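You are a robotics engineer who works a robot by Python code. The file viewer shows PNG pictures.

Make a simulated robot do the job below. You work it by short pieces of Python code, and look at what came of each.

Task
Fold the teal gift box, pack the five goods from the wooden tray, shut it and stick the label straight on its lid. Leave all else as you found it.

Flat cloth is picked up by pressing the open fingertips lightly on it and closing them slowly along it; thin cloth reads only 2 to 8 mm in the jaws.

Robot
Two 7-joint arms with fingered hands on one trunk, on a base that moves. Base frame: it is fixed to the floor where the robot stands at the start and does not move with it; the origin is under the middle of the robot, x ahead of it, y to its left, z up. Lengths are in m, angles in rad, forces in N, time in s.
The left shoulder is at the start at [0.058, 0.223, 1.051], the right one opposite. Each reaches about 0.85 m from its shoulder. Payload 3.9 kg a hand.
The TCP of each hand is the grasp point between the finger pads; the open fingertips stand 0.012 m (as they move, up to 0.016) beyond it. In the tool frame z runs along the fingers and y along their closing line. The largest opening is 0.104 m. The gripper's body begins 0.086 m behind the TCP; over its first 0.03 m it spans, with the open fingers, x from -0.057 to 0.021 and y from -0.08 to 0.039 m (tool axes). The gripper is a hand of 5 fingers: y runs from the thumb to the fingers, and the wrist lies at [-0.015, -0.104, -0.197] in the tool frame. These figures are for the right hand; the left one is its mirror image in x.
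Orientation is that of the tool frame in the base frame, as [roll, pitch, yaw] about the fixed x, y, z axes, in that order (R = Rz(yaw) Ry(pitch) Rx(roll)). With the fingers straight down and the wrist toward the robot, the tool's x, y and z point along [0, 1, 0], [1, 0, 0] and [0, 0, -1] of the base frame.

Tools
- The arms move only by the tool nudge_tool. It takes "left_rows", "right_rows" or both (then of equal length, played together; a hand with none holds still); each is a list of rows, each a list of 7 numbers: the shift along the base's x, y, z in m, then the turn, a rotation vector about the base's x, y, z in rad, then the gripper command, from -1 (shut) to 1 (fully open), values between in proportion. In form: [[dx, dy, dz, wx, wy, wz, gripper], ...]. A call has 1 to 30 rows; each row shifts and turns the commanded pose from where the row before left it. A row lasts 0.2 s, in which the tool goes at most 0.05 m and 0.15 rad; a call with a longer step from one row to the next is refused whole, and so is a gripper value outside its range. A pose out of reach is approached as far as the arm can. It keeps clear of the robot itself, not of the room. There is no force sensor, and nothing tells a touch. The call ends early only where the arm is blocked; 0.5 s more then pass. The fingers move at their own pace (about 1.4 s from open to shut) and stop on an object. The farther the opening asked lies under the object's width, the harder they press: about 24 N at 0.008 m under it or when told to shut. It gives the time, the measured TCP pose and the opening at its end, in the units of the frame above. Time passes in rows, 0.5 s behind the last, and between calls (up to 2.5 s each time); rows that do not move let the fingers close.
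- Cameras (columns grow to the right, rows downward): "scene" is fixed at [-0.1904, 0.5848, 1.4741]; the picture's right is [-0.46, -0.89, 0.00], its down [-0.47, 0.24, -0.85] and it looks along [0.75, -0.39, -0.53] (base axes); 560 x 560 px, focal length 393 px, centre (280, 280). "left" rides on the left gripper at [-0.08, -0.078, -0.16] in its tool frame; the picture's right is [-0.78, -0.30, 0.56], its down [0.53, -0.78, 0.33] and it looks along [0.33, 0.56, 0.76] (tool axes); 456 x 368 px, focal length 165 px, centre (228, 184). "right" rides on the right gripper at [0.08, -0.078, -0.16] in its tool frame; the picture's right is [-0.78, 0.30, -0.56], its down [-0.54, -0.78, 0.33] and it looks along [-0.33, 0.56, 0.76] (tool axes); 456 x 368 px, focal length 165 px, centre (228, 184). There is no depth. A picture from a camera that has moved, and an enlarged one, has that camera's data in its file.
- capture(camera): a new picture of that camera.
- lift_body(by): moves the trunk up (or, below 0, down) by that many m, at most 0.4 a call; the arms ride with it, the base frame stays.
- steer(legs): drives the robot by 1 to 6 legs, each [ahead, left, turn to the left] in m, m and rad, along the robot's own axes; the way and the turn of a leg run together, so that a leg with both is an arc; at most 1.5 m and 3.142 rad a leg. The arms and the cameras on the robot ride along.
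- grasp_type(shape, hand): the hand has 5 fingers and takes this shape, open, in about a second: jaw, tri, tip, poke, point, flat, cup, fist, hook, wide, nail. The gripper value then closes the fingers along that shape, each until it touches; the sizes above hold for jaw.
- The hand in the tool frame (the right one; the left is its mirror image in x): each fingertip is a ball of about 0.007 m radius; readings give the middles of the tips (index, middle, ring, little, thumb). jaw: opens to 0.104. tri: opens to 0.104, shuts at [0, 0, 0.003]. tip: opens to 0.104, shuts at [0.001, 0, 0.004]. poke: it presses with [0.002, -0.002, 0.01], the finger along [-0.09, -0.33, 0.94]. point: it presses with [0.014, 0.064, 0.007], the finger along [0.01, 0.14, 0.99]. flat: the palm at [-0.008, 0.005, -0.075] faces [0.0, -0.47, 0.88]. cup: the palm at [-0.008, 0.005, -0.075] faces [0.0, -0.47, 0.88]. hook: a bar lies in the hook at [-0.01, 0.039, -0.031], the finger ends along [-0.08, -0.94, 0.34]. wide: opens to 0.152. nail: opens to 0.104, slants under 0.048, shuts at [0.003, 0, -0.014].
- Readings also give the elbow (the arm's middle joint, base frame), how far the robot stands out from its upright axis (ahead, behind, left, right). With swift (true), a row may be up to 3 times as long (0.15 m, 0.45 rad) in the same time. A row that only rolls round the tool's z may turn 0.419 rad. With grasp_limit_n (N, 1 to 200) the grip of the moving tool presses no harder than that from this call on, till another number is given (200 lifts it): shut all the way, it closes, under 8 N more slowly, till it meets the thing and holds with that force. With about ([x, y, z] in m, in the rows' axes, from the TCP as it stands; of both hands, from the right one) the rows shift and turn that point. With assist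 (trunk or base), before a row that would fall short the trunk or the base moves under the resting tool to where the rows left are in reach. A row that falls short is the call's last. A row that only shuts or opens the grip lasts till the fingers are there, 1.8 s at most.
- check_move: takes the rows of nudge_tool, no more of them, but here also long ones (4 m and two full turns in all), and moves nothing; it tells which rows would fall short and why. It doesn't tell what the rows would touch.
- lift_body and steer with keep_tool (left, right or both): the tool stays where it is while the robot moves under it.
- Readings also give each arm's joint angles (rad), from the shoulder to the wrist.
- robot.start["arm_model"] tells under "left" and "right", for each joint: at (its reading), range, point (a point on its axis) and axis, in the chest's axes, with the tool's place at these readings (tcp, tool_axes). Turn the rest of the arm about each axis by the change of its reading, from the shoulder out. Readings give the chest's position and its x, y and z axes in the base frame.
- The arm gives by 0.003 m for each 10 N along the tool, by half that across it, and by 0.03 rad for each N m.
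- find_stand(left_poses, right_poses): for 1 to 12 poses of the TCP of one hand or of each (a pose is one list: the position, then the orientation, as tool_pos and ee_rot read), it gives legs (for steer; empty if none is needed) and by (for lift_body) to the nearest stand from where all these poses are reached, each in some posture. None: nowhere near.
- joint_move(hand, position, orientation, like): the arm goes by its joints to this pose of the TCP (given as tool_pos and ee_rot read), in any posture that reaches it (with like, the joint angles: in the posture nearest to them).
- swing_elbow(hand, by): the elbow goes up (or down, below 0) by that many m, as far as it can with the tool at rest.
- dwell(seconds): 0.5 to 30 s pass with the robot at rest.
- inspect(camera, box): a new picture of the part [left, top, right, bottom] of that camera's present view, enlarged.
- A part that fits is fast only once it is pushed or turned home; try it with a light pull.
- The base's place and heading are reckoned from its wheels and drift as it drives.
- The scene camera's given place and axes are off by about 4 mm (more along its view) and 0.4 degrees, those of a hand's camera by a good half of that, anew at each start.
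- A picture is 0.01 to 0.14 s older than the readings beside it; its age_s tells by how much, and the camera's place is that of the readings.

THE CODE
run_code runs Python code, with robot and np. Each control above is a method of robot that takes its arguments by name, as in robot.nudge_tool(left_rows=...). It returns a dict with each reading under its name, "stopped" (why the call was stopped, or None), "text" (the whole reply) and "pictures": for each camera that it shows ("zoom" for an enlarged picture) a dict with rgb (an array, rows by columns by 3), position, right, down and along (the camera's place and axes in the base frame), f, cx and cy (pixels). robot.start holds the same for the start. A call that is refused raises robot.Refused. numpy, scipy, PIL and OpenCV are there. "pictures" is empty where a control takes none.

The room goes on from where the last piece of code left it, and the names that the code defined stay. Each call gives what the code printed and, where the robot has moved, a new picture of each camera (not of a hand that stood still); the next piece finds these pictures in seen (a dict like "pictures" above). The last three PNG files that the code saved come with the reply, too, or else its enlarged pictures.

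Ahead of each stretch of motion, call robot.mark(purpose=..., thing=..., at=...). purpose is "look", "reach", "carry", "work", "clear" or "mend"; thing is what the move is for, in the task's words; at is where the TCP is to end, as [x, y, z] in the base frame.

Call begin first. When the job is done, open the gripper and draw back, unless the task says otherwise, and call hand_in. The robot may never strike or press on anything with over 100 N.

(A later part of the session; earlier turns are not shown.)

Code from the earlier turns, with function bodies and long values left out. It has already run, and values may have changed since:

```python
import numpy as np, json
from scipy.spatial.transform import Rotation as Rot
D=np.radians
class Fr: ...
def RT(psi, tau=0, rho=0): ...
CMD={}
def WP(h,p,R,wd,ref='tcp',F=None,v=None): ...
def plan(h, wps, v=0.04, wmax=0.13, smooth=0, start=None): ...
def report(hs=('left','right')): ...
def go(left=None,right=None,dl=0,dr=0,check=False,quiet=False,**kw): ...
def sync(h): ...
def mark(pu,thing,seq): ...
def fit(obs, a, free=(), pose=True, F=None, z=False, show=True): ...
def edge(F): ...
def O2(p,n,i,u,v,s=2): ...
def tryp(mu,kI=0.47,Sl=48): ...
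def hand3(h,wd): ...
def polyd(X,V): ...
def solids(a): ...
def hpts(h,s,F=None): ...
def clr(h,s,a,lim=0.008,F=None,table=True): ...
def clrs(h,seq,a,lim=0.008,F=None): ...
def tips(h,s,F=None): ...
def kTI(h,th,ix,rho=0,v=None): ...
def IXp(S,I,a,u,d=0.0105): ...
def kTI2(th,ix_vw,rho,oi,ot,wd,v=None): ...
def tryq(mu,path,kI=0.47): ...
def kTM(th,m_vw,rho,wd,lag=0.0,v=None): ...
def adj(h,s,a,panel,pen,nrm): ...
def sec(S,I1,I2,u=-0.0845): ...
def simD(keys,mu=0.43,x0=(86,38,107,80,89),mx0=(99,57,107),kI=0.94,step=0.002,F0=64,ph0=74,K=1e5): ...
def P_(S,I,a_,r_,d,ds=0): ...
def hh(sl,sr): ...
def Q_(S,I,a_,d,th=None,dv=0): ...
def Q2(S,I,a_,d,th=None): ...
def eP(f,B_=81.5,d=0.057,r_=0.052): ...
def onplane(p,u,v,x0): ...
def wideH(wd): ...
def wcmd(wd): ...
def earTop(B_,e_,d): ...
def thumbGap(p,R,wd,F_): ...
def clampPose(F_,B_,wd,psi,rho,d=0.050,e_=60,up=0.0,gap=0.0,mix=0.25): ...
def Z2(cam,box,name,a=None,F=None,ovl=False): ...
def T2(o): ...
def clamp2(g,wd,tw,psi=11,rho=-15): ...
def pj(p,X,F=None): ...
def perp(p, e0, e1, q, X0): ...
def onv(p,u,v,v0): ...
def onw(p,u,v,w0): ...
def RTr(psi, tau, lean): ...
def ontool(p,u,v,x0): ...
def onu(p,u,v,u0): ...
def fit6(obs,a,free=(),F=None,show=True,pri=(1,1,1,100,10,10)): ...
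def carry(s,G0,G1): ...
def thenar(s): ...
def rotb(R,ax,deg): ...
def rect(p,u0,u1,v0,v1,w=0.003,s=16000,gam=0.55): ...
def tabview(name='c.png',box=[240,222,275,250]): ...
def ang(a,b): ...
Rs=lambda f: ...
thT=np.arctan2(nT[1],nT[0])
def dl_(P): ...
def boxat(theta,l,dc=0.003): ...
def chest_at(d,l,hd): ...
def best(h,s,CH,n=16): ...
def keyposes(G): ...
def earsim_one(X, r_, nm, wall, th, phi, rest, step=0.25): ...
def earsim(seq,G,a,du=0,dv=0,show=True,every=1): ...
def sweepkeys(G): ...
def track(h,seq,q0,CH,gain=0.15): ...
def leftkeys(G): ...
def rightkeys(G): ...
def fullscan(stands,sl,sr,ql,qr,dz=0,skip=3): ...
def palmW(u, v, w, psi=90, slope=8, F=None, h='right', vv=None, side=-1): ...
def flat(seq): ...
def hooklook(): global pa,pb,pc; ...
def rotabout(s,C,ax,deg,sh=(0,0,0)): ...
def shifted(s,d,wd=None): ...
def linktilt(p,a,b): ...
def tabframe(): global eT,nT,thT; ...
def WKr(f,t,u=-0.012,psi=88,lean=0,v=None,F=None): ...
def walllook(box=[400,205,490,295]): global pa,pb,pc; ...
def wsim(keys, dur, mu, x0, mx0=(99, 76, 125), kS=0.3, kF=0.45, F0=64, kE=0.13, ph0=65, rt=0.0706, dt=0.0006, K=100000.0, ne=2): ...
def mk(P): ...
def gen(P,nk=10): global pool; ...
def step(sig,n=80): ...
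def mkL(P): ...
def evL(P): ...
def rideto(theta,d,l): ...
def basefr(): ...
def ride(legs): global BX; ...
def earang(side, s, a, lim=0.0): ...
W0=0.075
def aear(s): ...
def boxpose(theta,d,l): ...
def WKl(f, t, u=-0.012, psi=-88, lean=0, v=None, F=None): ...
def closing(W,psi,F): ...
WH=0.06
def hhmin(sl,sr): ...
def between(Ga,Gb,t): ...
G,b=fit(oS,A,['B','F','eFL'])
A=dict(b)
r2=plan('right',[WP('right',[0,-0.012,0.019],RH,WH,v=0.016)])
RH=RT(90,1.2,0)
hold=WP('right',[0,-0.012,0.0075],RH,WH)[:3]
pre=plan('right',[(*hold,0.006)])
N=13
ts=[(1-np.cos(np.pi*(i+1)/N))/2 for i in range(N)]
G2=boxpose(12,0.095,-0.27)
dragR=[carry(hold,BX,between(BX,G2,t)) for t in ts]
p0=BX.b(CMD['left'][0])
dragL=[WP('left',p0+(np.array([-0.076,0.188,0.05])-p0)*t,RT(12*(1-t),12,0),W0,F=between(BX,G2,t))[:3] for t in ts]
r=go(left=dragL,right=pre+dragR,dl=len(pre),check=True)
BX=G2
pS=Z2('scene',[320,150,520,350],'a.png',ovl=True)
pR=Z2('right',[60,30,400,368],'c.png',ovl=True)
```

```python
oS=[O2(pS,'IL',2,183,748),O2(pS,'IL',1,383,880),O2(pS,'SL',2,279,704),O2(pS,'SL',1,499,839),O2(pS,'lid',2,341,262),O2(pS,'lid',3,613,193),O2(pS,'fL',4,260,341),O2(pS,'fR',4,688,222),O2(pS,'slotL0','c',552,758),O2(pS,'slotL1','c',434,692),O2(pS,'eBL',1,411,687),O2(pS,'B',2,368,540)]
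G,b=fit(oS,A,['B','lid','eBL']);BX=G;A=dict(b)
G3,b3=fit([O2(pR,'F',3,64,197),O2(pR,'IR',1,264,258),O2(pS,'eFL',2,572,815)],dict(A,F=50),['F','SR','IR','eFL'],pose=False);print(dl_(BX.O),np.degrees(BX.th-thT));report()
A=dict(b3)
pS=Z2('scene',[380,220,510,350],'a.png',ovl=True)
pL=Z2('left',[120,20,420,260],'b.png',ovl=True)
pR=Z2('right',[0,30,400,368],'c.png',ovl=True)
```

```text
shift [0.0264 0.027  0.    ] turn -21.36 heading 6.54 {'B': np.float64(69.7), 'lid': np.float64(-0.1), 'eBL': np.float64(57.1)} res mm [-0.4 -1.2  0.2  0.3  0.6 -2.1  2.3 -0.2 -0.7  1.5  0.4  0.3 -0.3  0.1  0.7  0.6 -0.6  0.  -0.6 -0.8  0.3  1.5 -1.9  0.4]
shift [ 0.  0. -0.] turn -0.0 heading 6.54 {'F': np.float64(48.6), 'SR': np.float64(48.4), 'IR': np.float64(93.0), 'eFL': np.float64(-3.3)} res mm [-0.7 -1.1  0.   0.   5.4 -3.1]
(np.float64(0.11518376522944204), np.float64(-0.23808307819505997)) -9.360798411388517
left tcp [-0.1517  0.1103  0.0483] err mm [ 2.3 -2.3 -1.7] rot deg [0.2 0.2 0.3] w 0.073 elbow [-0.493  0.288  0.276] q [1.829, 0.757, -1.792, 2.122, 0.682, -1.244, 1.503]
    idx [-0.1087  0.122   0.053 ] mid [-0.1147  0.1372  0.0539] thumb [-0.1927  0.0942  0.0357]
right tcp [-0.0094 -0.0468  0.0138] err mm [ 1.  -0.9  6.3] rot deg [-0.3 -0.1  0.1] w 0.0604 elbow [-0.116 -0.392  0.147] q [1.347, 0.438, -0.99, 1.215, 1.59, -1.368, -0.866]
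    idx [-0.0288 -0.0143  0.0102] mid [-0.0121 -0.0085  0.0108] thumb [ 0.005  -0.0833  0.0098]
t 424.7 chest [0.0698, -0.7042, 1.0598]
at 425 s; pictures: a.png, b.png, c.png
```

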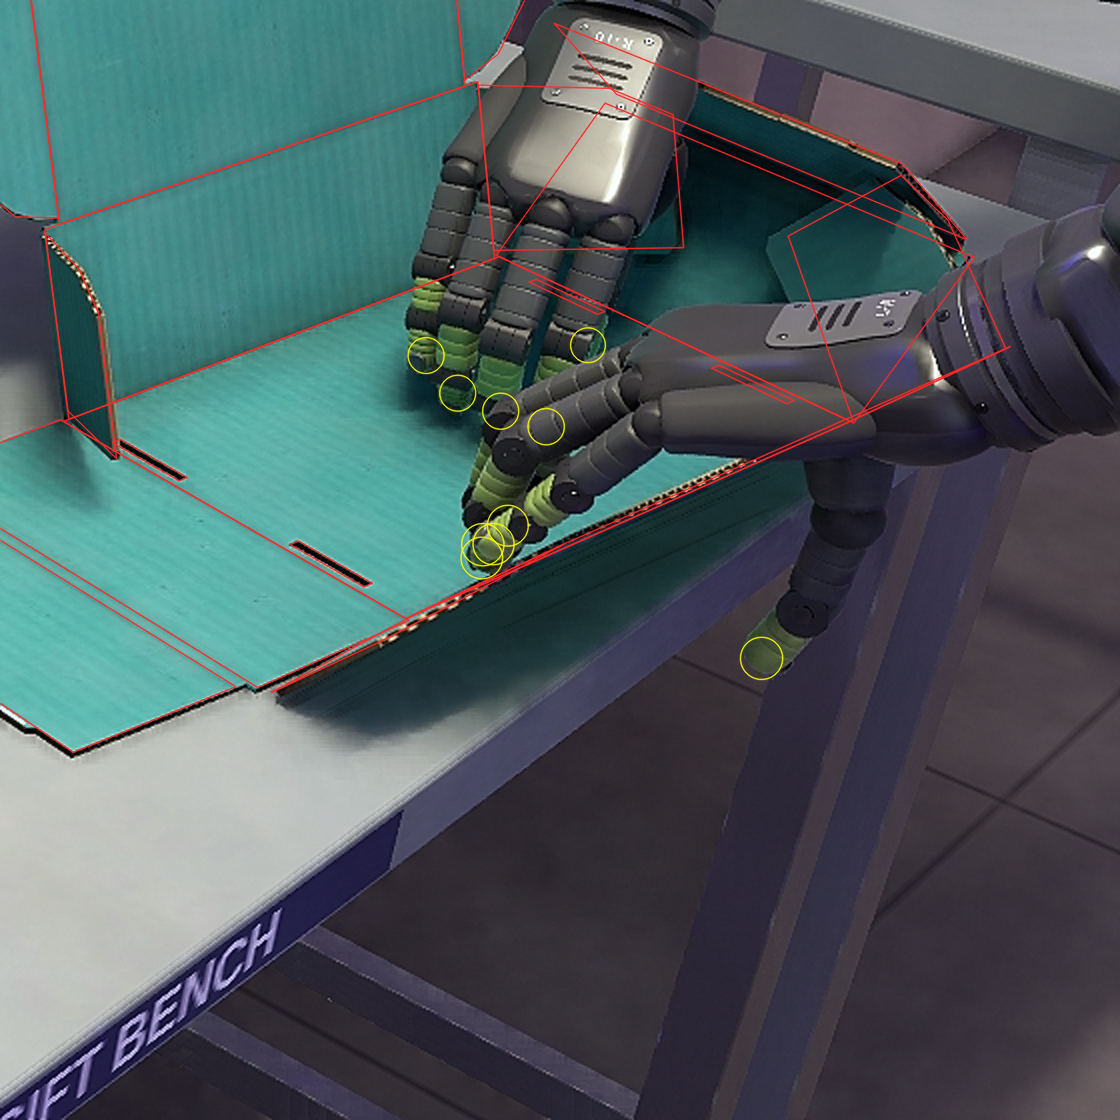

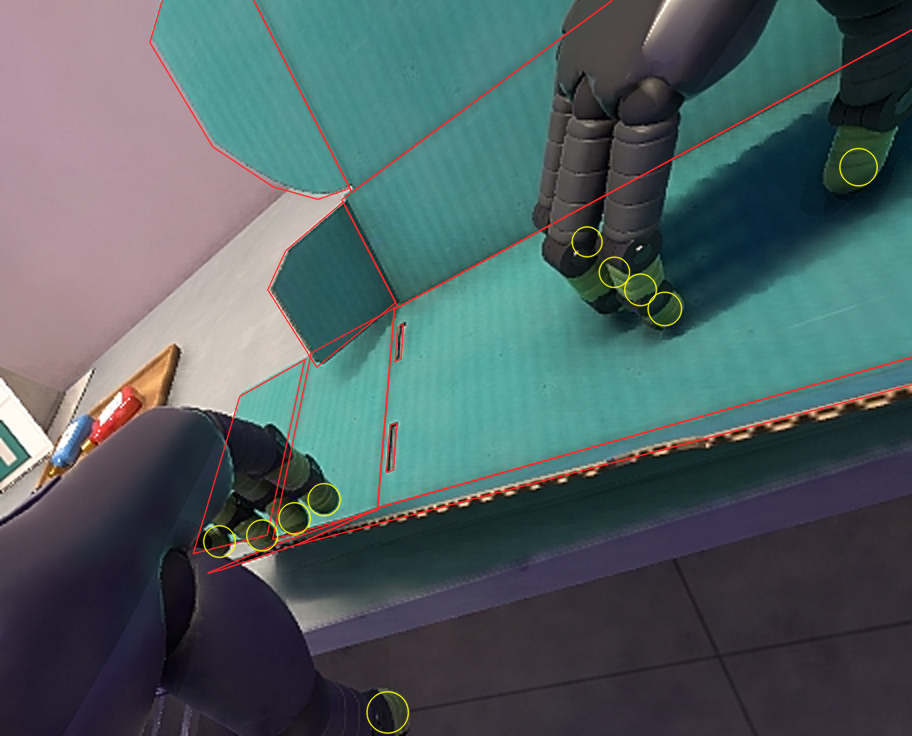

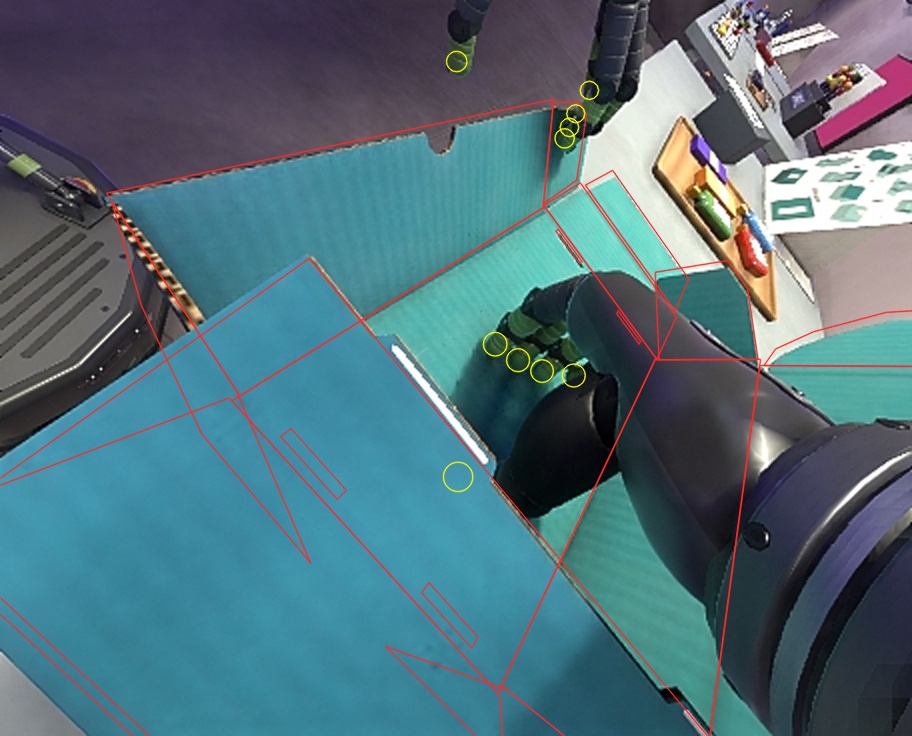

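```python
A.update(F=60,eFL=0,eFR=85)
C=np.array([-0.006,-0.047,0]);ANG=21.4
def pivot(F,C,deg):
    Cw=F.w(C);Rz=Rot.from_euler('z',D(deg)).as_matrix();return Fr(Cw+Rz@(F.O-Cw),F.th+D(deg))
WL=0.07
a1=plan('left',[WP('left',[-0.068,0.118,0.052],RT(21,6,0),WL,'ring',v=0.02),WP('left',[-0.066,0.116,0.03],RT(21,0,0),WL,'ring',v=0.02),WP('left',[-0.072,0.116,0.0165],RT(21,0,0),WL,'ring',v=0.012)],smooth=1)
clrs('left',a1,A,0.006)
N=9;ts=[(1-np.cos(np.pi*(i+1)/N))/2 for i in range(N)]
a2=[WP('left',[-0.0775,0.116,0.0165],RT(21*(1-t),0,0),WL,'ring',F=pivot(BX,C,ANG*t))[:3] for t in ts]
for s,t in list(zip(a2,ts))[::4]: print(clr('left',s,A,0.006,F=pivot(BX,C,ANG*t)))
G2=pivot(BX,C,ANG);print(dl_(G2.O))
rr=[shifted(CMD['right'],(0,0,0.003))]
r=go(left=a1+a2,right=rr,check=True)
```

```text
0 [-0.139  0.103  0.049] 0.36 {'middle-F': 2, 'middle-eFL': 2, 'ring-eFL': -1, 'little-eFL': 0}
1 [-0.123  0.093  0.049] 0.378 {}
2 [-0.109  0.084  0.047] 0.395 {}
3 [-0.1    0.077  0.039] 0.413 {'thumb-F': 5}
4 [-0.099  0.075  0.028] 0.428 {'thumb-F': -1}
5 [-0.102  0.074  0.016] 0.425 {'middle-base': 2, 'index-base': 3, 'thumb-F': -1, 'middle-table': 5}
{'middle-base': 2, 'index-base': 3, 'thumb-F': 5, 'ring-F': 5, 'middle-table': 5}
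{'middle-base': 2, 'index-base': 3, 'middle-F': 4, 'index-F': 6, 'ring-F': 5, 'middle-table': 5}
{'middle-base': 2, 'index-base': 3, 'middle-F': 2, 'index-F': 1, 'ring-F': 5, 'middle-table': 5}
(np.float64(0.09768379917933885), np.float64(-0.23626357963158562))
15 rows: every row is in reach
left fingertips at the last pose, as now bent (base frame): [[0.478, -0.383, 0.814], [0.47, -0.368, 0.814], [0.463, -0.353, 0.818], [0.456, -0.34, 0.831], [0.395, -0.42, 0.815]]
right fingertips at the last pose, as now bent (base frame): [[0.573, -0.434, 0.81], [0.588, -0.427, 0.81], [0.602, -0.418, 0.813], [0.615, -0.409, 0.826], [0.614, -0.499, 0.81]]
at 425 s; pictures: scene
```

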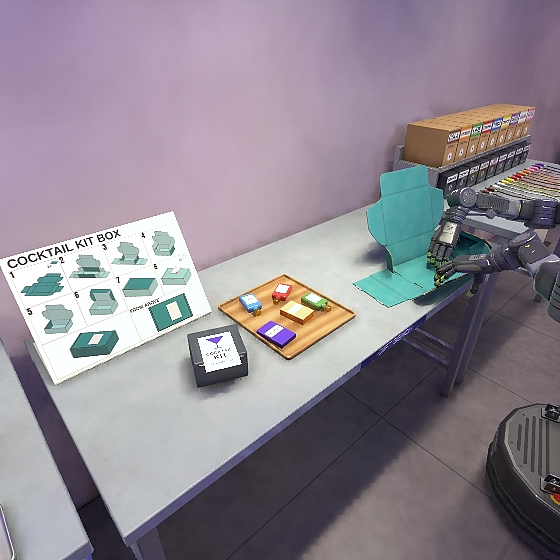

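```python
WL=0.082
a1=plan('left',[WP('left',[-0.068,0.118,0.052],RT(21,6,0),WL,'ring',v=0.02),WP('left',[-0.066,0.116,0.03],RT(21,0,0),WL,'ring',v=0.02),WP('left',[-0.074,0.116,0.0175],RT(21,0,0),WL,'ring',v=0.012)],smooth=1)
a2=[WP('left',[-0.081,0.116,0.0175],RT(21*(1-t),0,0),WL,'ring',F=pivot(BX,C,ANG*t))[:3] for t in ts]
robot.mark(purpose='mend',thing='teal gift box: pull it round until the left side panel overhangs the table edge',at=[float(x) for x in a2[-1][0]])
go(left=a1+a2,right=[shifted(CMD['right'],(0,0,0.0015)),shifted(CMD['right'],(0,0,0.003))],dr=3,quiet=True);BX=G2;report()
pS=Z2('scene',[320,150,520,350],'a.png',ovl=True)
pL=Z2('left',[120,20,420,260],'b.png',ovl=True)
```

```text
left tcp [-0.1302  0.085   0.018 ] err mm [-0.2 -3.   0.5] rot deg [ 0.2 -0.1 -0.1] w 0.0798 elbow [-0.292  0.393  0.271] q [1.824, 0.553, -1.778, 2.096, 0.892, -1.358, 1.58]
    idx [-0.083   0.0793  0.0146] mid [-0.0814  0.096   0.0152] thumb [-0.1787  0.0855  0.015 ]
right tcp [-0.0111 -0.0468  0.0145] err mm [-1.4 -2.4  4. ] rot deg [-0.3  0.1  0.2] w 0.0615 elbow [-0.236 -0.33   0.151] q [1.363, 0.45, -1.005, 1.227, 1.606, -1.363, -0.855]
    idx [-0.0174 -0.0095  0.0109] mid [ 0.0003 -0.0101  0.0114] thumb [-0.01   -0.0848  0.0105]
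t 428.4 chest [0.0724, -0.7032, 1.0572]
at 428 s; pictures: scene, left, a.png, b.png
```

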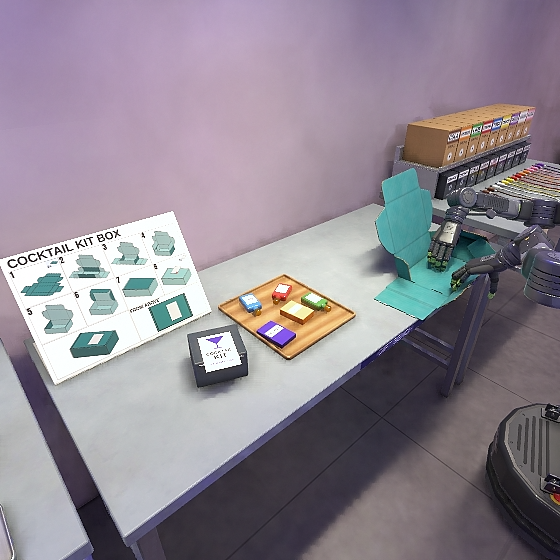

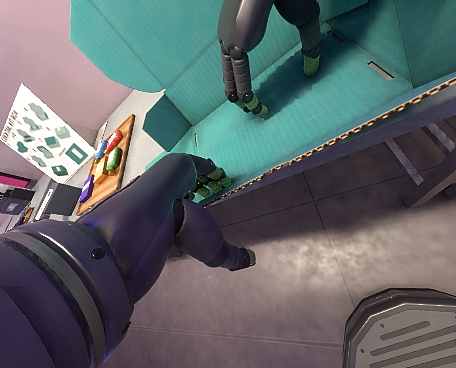

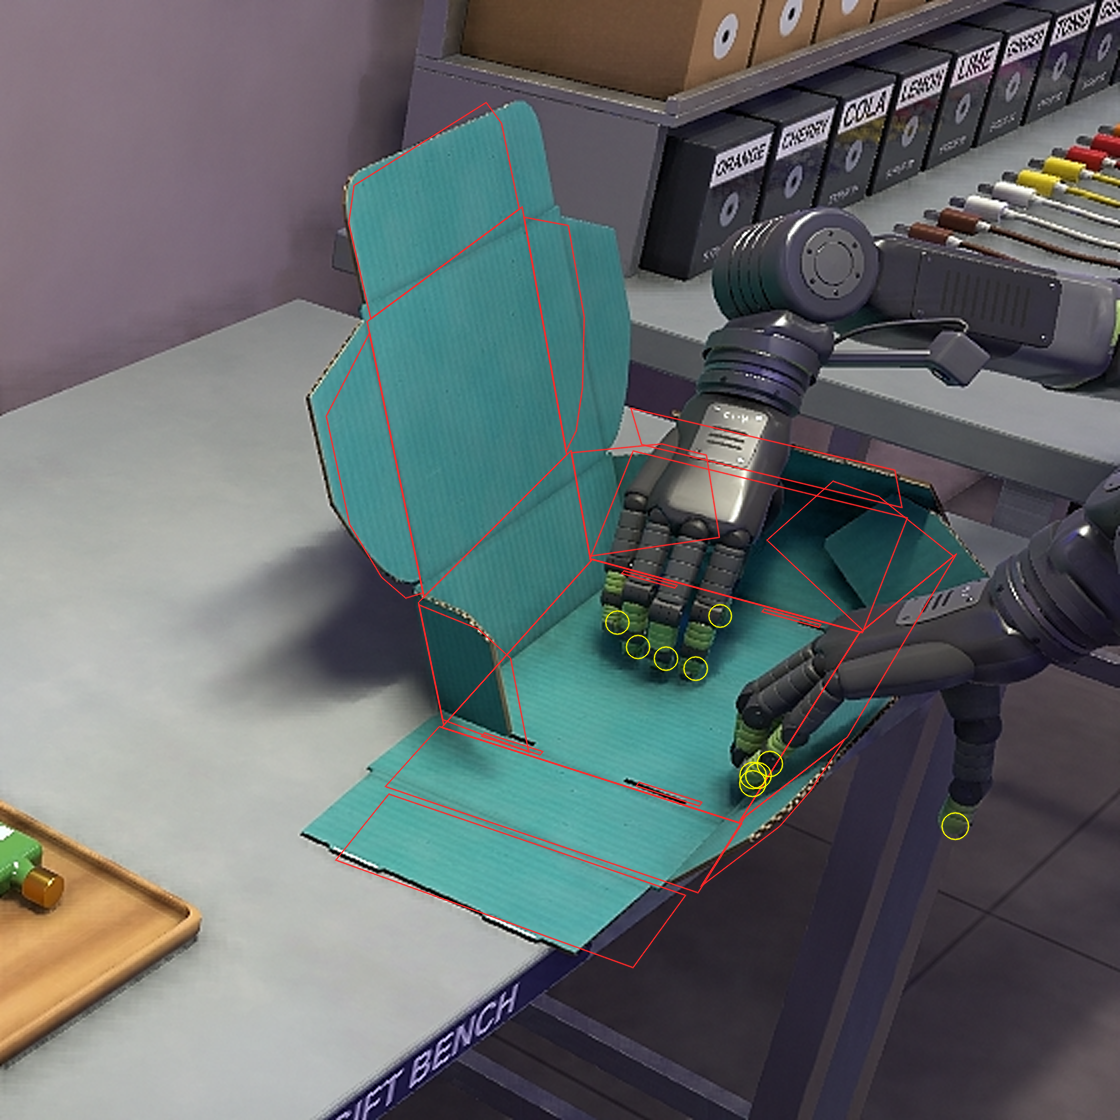

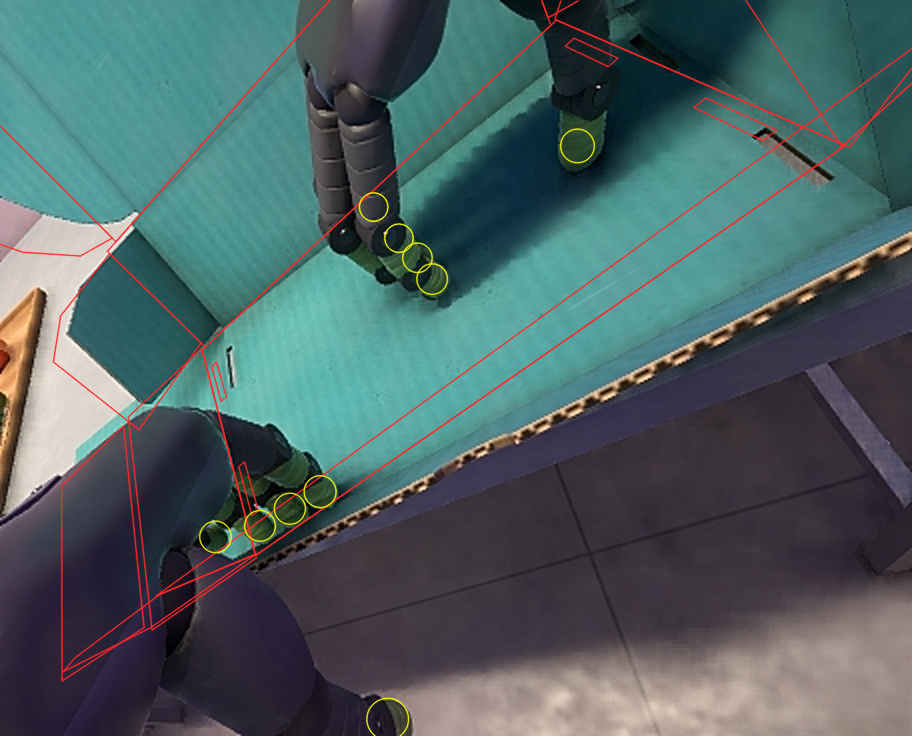

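```python
oS=[O2(pS,'IL',2,302,833),O2(pS,'IL',1,576,949),O2(pS,'SL',2,367,767),O2(pS,'SL',1,654,886),O2(pS,'lid',2,360,309),O2(pS,'lid',3,560,207),O2(pS,'fL',4,309,399),O2(pS,'fR',4,615,229),O2(pS,'slotL0','c',657,791),O2(pS,'eBL',1,510,736),O2(pS,'B',2,416,590),O2(pS,'IR',1,934,488)]
Gs,b=fit(oS,A,['B','lid','eBL','IR'])
Gh,b3=fit([O2(pL,'slotR0','c',793,159),O2(pL,'slotR1','c',655,52),O2(pL,'slotL1','c',230,367),O2(pL,'base',2,221,327),O2(pL,'B',2,131,224),O2(pL,'base',0,890,208)],b,['B'])
BX=Fr((Gs.O+Gh.O)/2,(Gs.th+Gh.th)/2);A=dict(b);A['F']=52
print(dl_(BX.O),np.degrees(BX.th-thT),edge(BX));report()
pS=Z2('scene',[380,230,510,360],'a.png',ovl=True)
pL=Z2('left',[120,20,456,300],'b.png',ovl=True)
pR=Z2('right',[0,30,400,368],'c.png',ovl=True)
```

```text
shift [-0.0091 -0.002  -0.    ] turn -7.09 heading 20.84 {'B': np.float64(67.6), 'lid': np.float64(-0.6), 'eBL': np.float64(56.9), 'IR': np.float64(94.2)} res mm [-0.7 -1.  -1.   1.8  0.7 -0.6  3.   0.6  0.5 -0.  -0.9  0.2 -0.7 -0.7  1.2 -0.2 -1.   0.5  0.   0.1 -0.3 -1.  -0.8 -0.4]
shift [-0.0127 -0.004  -0.    ] turn -8.32 heading 19.62 {'B': np.float64(69.9)} res mm [-1.6 -0.4 -0.6  0.7  0.  -1.6 -1.8  0.8 -1.2 -1.3  3.2  0.6]
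(np.float64(0.08762297069244467), np.float64(-0.2414470202241801)) 4.333363879290315 (np.float64(-0.08787417628081476), np.float64(0.07577600509305601))
left tcp [-0.13    0.0711  0.018 ] err mm [ 0.2 -3.   0.5] rot deg [ 0.2 -0.1 -0.1] w 0.0798 elbow [-0.332  0.355  0.271] q [1.824, 0.553, -1.778, 2.096, 0.892, -1.358, 1.58]
    idx [-0.0825  0.0718  0.0146] mid [-0.0831  0.0886  0.0152] thumb [-0.1781  0.0652  0.015 ]
right tcp [ 0.0057 -0.0435  0.0145] err mm [-1.1 -2.5  4. ] rot deg [-0.3  0.1  0.2] w 0.0615 elbow [-0.179 -0.355  0.151] q [1.363, 0.45, -1.005, 1.227, 1.606, -1.363, -0.855]
    idx [-0.0055 -0.0073  0.0109] mid [ 0.0121 -0.0056  0.0114] thumb [ 0.0119 -0.0809  0.0105]
t 428.4 chest [0.0724, -0.7032, 1.0572]
at 428 s; pictures: a.png, b.png, c.png
```

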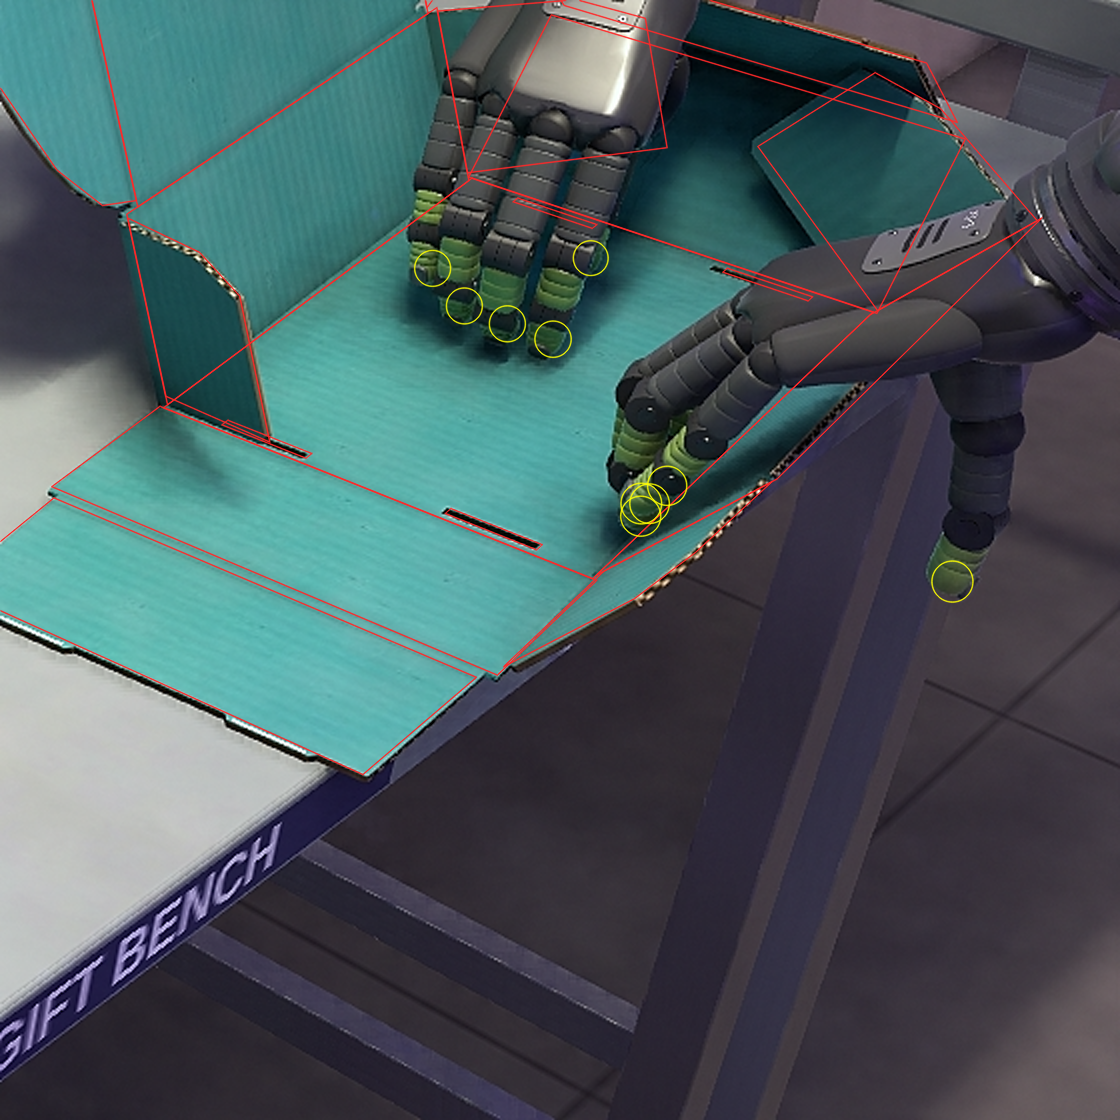

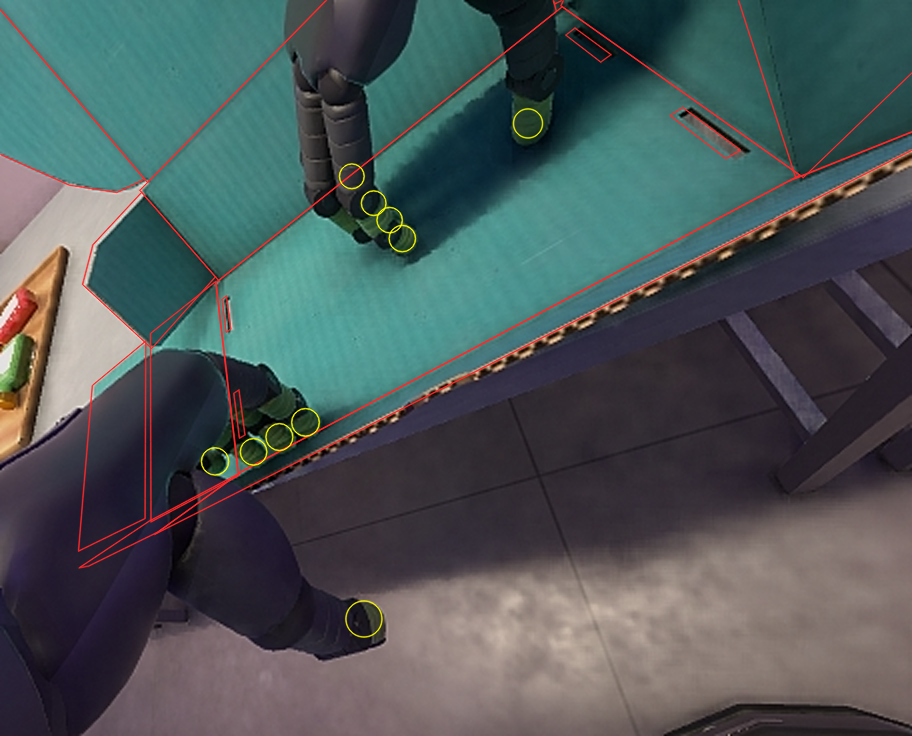

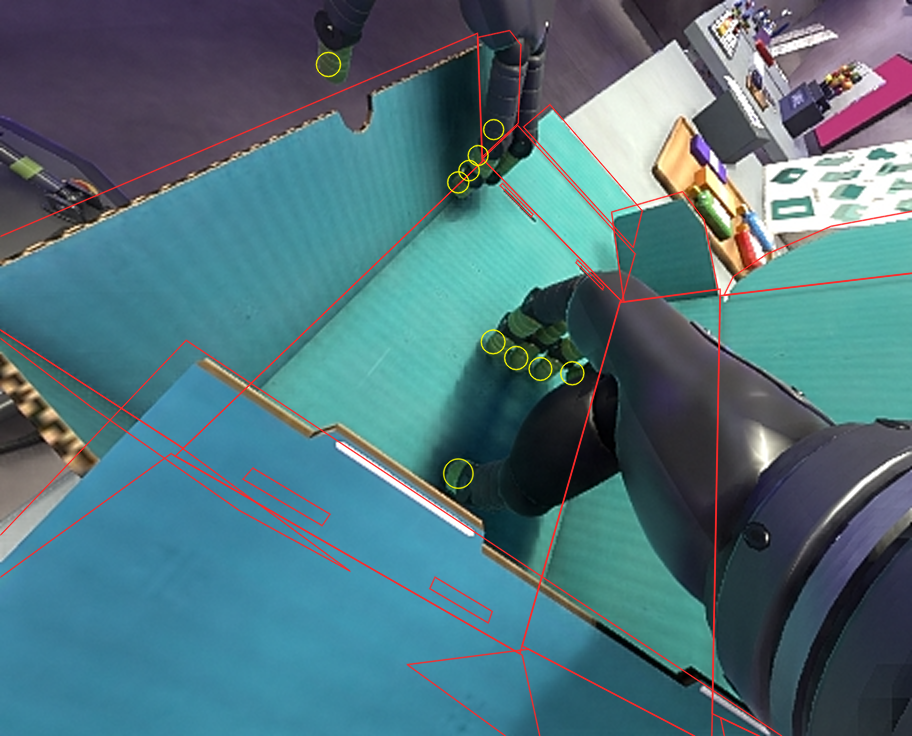

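```python
C=np.array([0.0,-0.10,0]);ANG=4.3;G2=pivot(BX,C,ANG)
cl=CMD['left'];cr=CMD['right']
sl=[cl]+[shifted(cl,(-0.004*k,0,0)) for k in(1,2,3)]
up=shifted(cr,(-0.001,-0.002,0.003))
sr=[up]+[shifted(up,(-0.0014*k,0,0)) for k in(1,2,3)]
sl+=[sl[-1],sl[-1]];sr+=[sr[-1],shifted(sr[-1],(0,0,-0.004)),shifted(sr[-1],(0,0,-0.008))]
A.update(F=63)
wp=[WP('left',[-0.105,0.085,0.035],RT(4,6,0),0.082,F=G2,v=0.015),WP('left',[-0.092,0.125,0.052],RT(0,20,0),0.078,F=G2,v=0.025),WP('left',[-0.128,0.183,0.036],RT(0,26,0),W0,'thumb',F=G2,v=0.025)]
s1=plan('left',wp,smooth=1,start=sl[-1])
clrs('left',s1,A,0.01,F=G2)
r=go(left=sl+s1,right=sr,check=True)
```

```text
0 [-0.118  0.085  0.025] 0.34 {}
1 [-0.108  0.089  0.033] 0.34 {}
2 [-0.1    0.101  0.041] 0.327 {}
3 [-0.095  0.119  0.048] 0.312 {}
4 [-0.092  0.139  0.053] 0.303 {}
5 [-0.09   0.161  0.056] 0.299 {}
6 [-0.089  0.183  0.058] 0.296 {}
13 rows: every row is in reach
left fingertips at the last pose, as now bent (base frame): [[0.454, -0.288, 0.877], [0.448, -0.272, 0.877], [0.44, -0.258, 0.881], [0.427, -0.248, 0.893], [0.373, -0.319, 0.836]]
right fingertips at the last pose, as now bent (base frame): [[0.569, -0.438, 0.805], [0.584, -0.43, 0.805], [0.598, -0.421, 0.808], [0.611, -0.413, 0.821], [0.61, -0.501, 0.805]]
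at 428 s; pictures: scene
```

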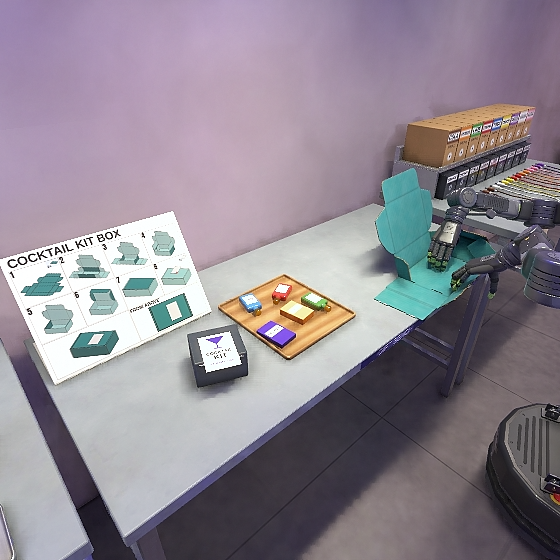

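```python
mark('work','teal gift box: pull the left side panel over the table edge',sl)
go(left=sl,right=sr[:6],quiet=True)
mark('reach','teal gift box: left front ear',s1)
go(left=s1,right=sr[6:],quiet=True);BX=G2;report()
pS=Z2('scene',[320,150,520,350],'a.png',ovl=True)
pL=Z2('left',[120,20,456,300],'b.png',ovl=True)
```

```text
left tcp [-0.0894  0.1804  0.0596] err mm [-0.8 -2.6  1.6] rot deg [ 0.3  0.1 -0.1] w 0.0738 elbow [-0.389  0.464  0.262] q [1.819, 0.944, -1.89, 2.297, 0.288, -1.161, 1.611]
    idx [-0.0479  0.1742  0.0761] mid [-0.0479  0.1911  0.0752] thumb [-0.1288  0.1807  0.0368]
right tcp [ 0.0073 -0.0442  0.0132] err mm [ 1.4 -1.   7.7] rot deg [-0.7 -0.1  0.1] w 0.0611 elbow [-0.197 -0.345  0.148] q [1.354, 0.456, -1.005, 1.246, 1.597, -1.363, -0.845]
    idx [-0.0012 -0.0073  0.0093] mid [ 0.0165 -0.0069  0.0099] thumb [ 0.0096 -0.0836  0.0097]
t 431.7 chest [0.0688, -0.7027, 1.0589]
at 432 s; pictures: scene, right, left, a.png, b.png
```

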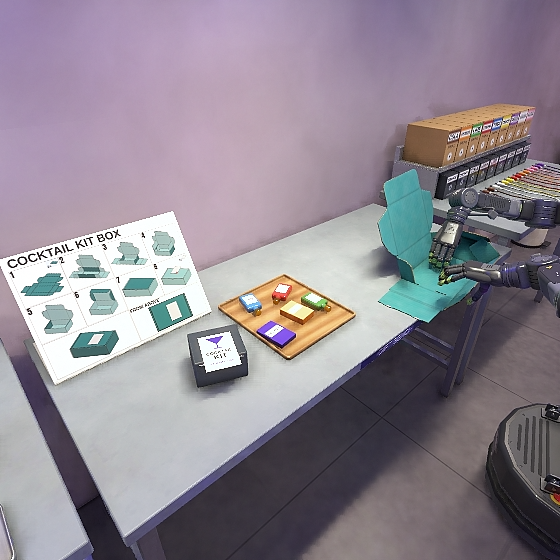

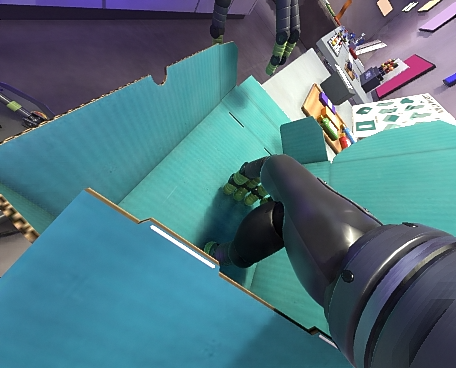

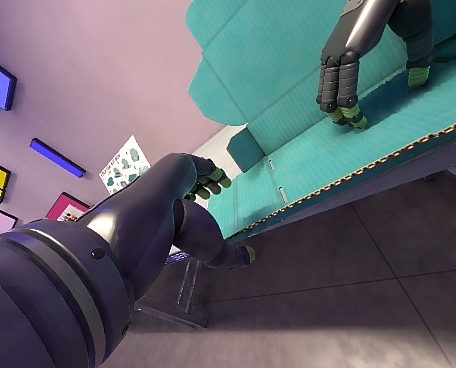

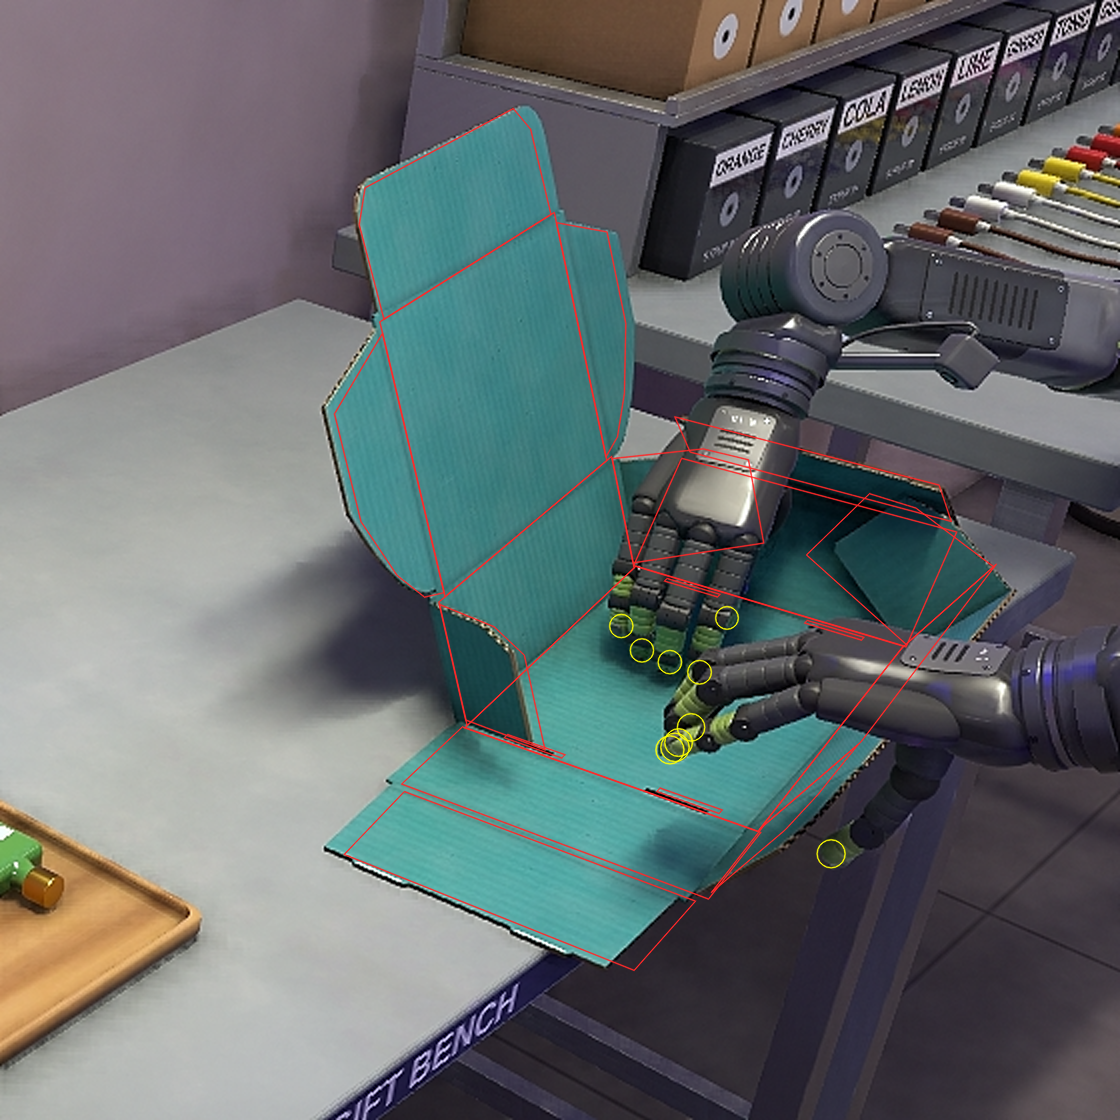

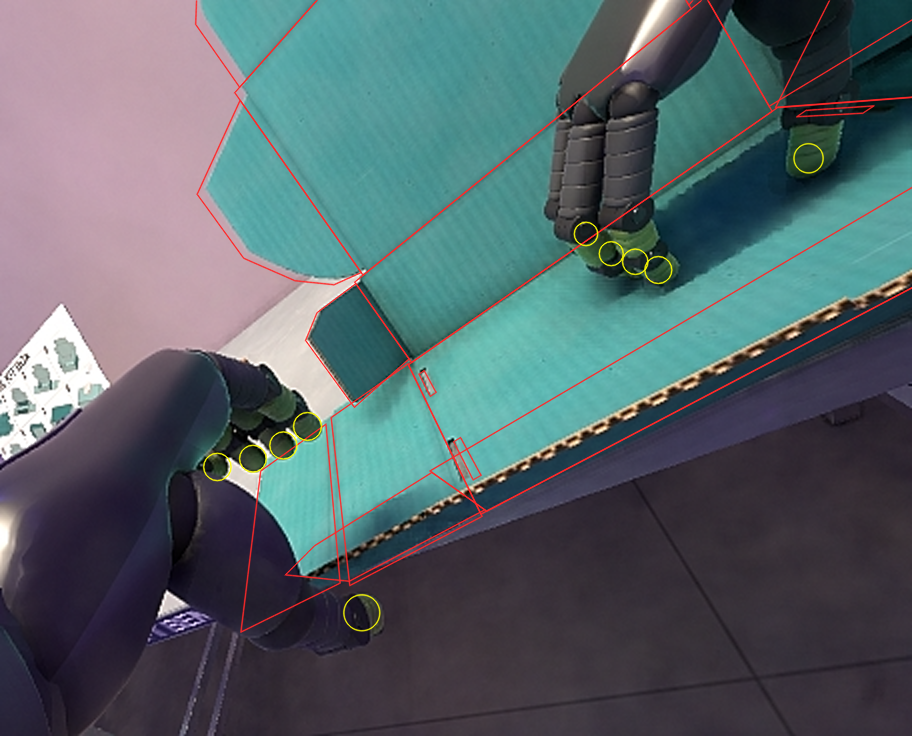

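```python
oS=[O2(pS,'IL',2,325,848),O2(pS,'IL',1,607,964),O2(pS,'SL',2,386,779),O2(pS,'SL',1,687,897),O2(pS,'lid',2,372,318),O2(pS,'lid',3,564,210),O2(pS,'fL',4,324,408),O2(pS,'fR',4,618,233),O2(pS,'slotL0','c',677,800),O2(pS,'eBL',1,530,740),O2(pS,'B',2,432,598),O2(pS,'IR',1,945,491),O2(pS,'F',3,1016,591),O2(pS,'eFL',2,792,843),O2(pS,'eFL',1,702,893),O2(pS,'eFR',2,836,547)]
Gs,b=fit(oS,A,['B','lid','eBL','IR','F','eFL','eFR'])
BX=Fr(Gs.w([-0.001,-0.001,0]),Gs.th-D(0.4));A=dict(b)
print(dl_(BX.O),np.degrees(BX.th-thT),edge(BX));report()
pS=Z2('scene',[400,240,520,360],'a.png',ovl=True)
pL=Z2('left',[150,100,400,300],'b.png',ovl=True)
pR=Z2('right',[0,0,400,340],'c.png',ovl=True)
```

```text
shift [-0.0004  0.0037 -0.    ] turn -2.34 heading 22.19 {'B': np.float64(66.1), 'lid': np.float64(1.3), 'eBL': np.float64(57.4), 'IR': np.float64(94.1), 'F': np.float64(63.6), 'eFL': np.float64(-7.1), 'eFR': np.float64(123.3)} res mm [ -0.5  -0.8  -0.7   1.6   1.   -0.2   0.2   1.    0.9   0.   -0.6   1.6  -0.6   0.3   0.6   0.2  -0.1   0.8   0.8   2.2  -2.1   0.4  -0.1  -0.
  -9.  -11.5  -7.    0.2   2.    6.3  15.1  -3.1]
(np.float64(0.07831006112273733), np.float64(-0.2397840482984355)) 5.894933529180078 (np.float64(-0.07872637383802555), np.float64(0.10325057728639833))
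left tcp [-0.0964  0.1732  0.0596] err mm [-0.7 -2.7  1.6] rot deg [ 0.3  0.1 -0.1] w 0.0738 elbow [-0.409  0.442  0.262] q [1.819, 0.944, -1.89, 2.297, 0.288, -1.161, 1.611]
    idx [-0.0546  0.169   0.0761] mid [-0.0554  0.1859  0.0752] thumb [-0.1357  0.1716  0.0368]
right tcp [ 0.011  -0.0464  0.0132] err mm [ 1.4 -0.9  7.7] rot deg [-0.7 -0.1  0.1] w 0.0611 elbow [-0.179 -0.356  0.148] q [1.354, 0.456, -1.005, 1.246, 1.597, -1.363, -0.845]
    idx [ 0.0008 -0.01    0.0093] mid [ 0.0184 -0.0088  0.0099] thumb [ 0.0151 -0.0857  0.0097]
t 431.7 chest [0.0688, -0.7027, 1.0589]
at 432 s; pictures: a.png, b.png, c.png
```

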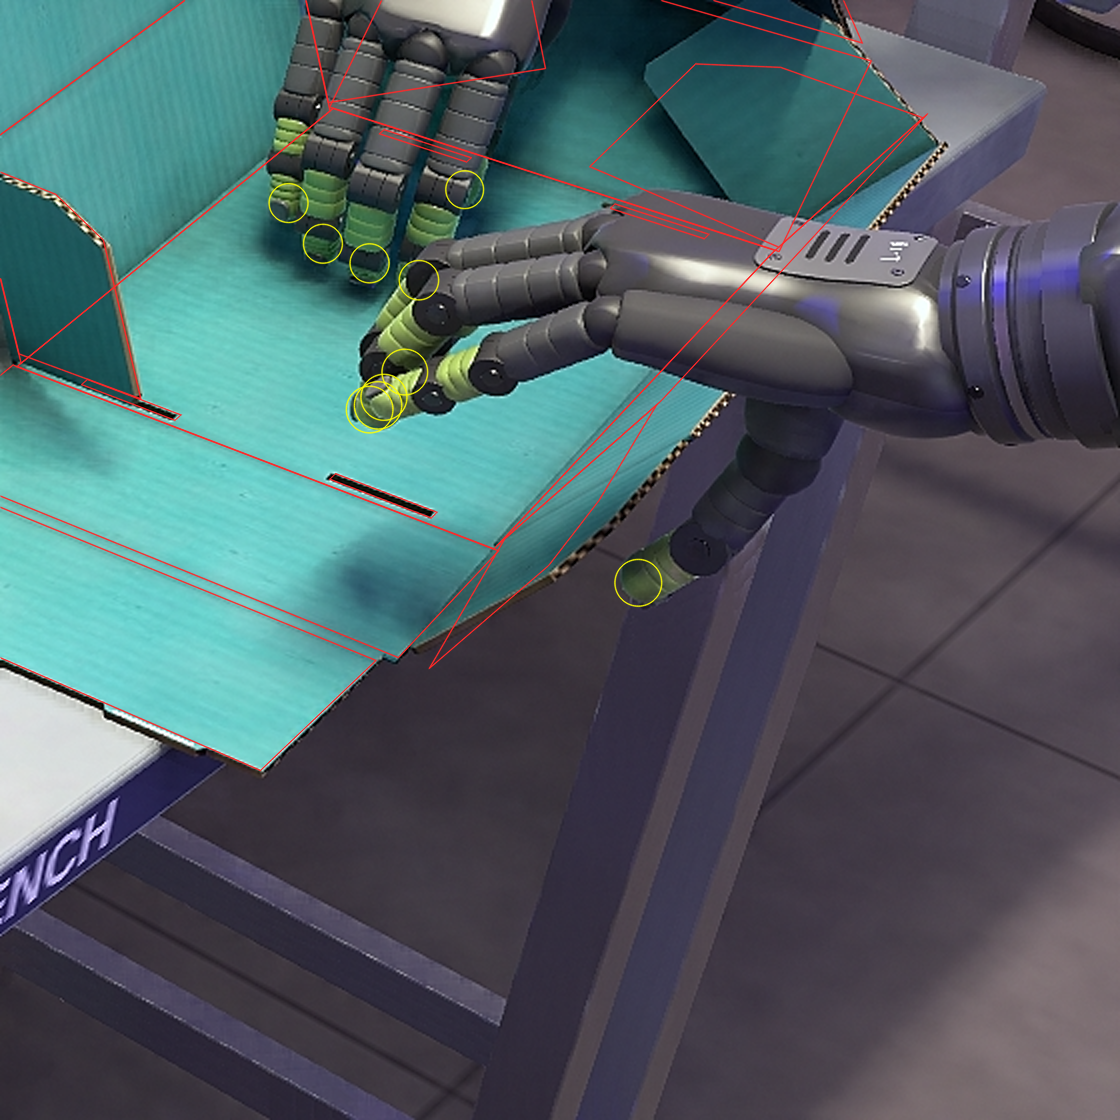

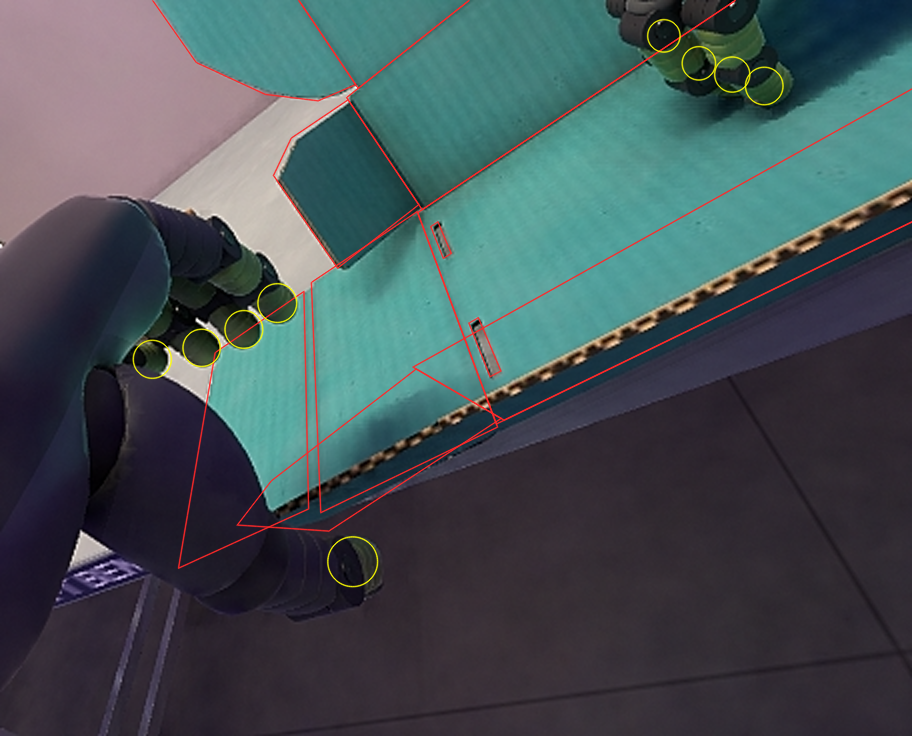

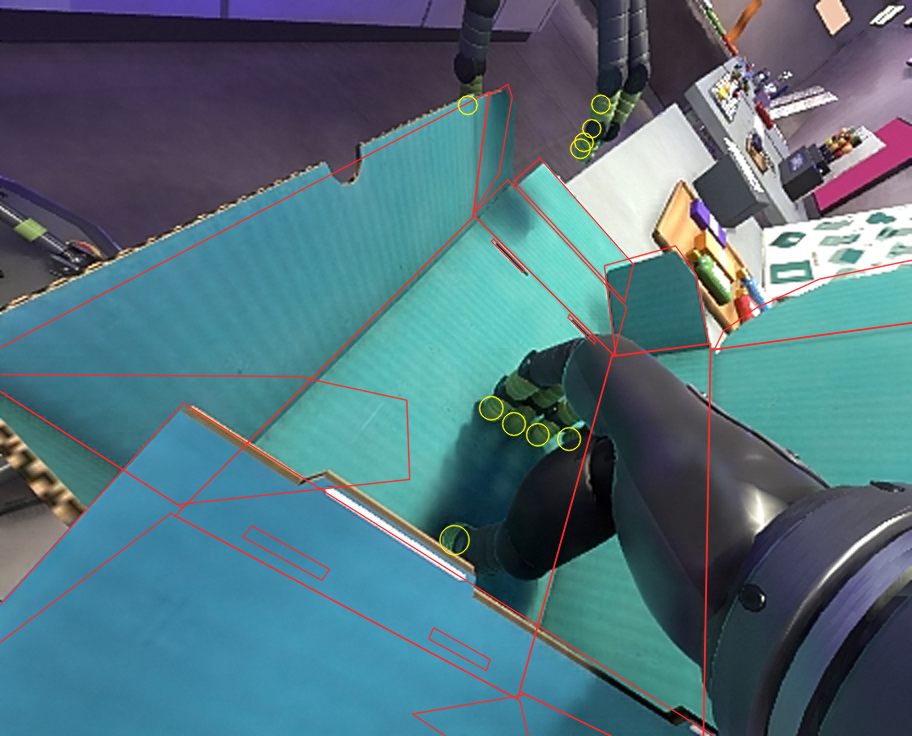

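```python
G,b=fit([O2(pS,'F',3,946,146),O2(pS,'eFL',2,553,580),O2(pS,'eFL',1,416,651),O2(pR,'eFL',2,512,90)],dict(A,eFL=1),['F','eFL'],pose=False)
G,b=fit([O2(pS,'eFR',2,646,76)],dict(b,eFR=80),['eFR'],pose=False)
A=dict(b);print({k:round(float(v),1) for k,v in A.items()})
pL=Z2('left',[150,100,400,300],'b.png',ovl=True)
```

```text
shift [-0.  0.  0.] turn 0.0 heading 21.79 {'F': np.float64(54.7), 'eFL': np.float64(-2.2)} res mm [ 2.4 -2.6 -0.4 -1.8 -1.5  1.3 -2.5  5.7]
shift [ 0.  0. -0.] turn 0.0 heading 21.79 {'eFR': np.float64(123.9)} res mm [31.6 -3.3]
{'F': 54.7, 'B': 66.1, 'lid': 1.3, 'T': -1.5, 'eBR': 75.0, 'eFR': 123.9, 'SR': 48.4, 'IR': 94.1, 'eBL': 57.4, 'eFL': -2.2}
at 432 s; pictures: b.png
```

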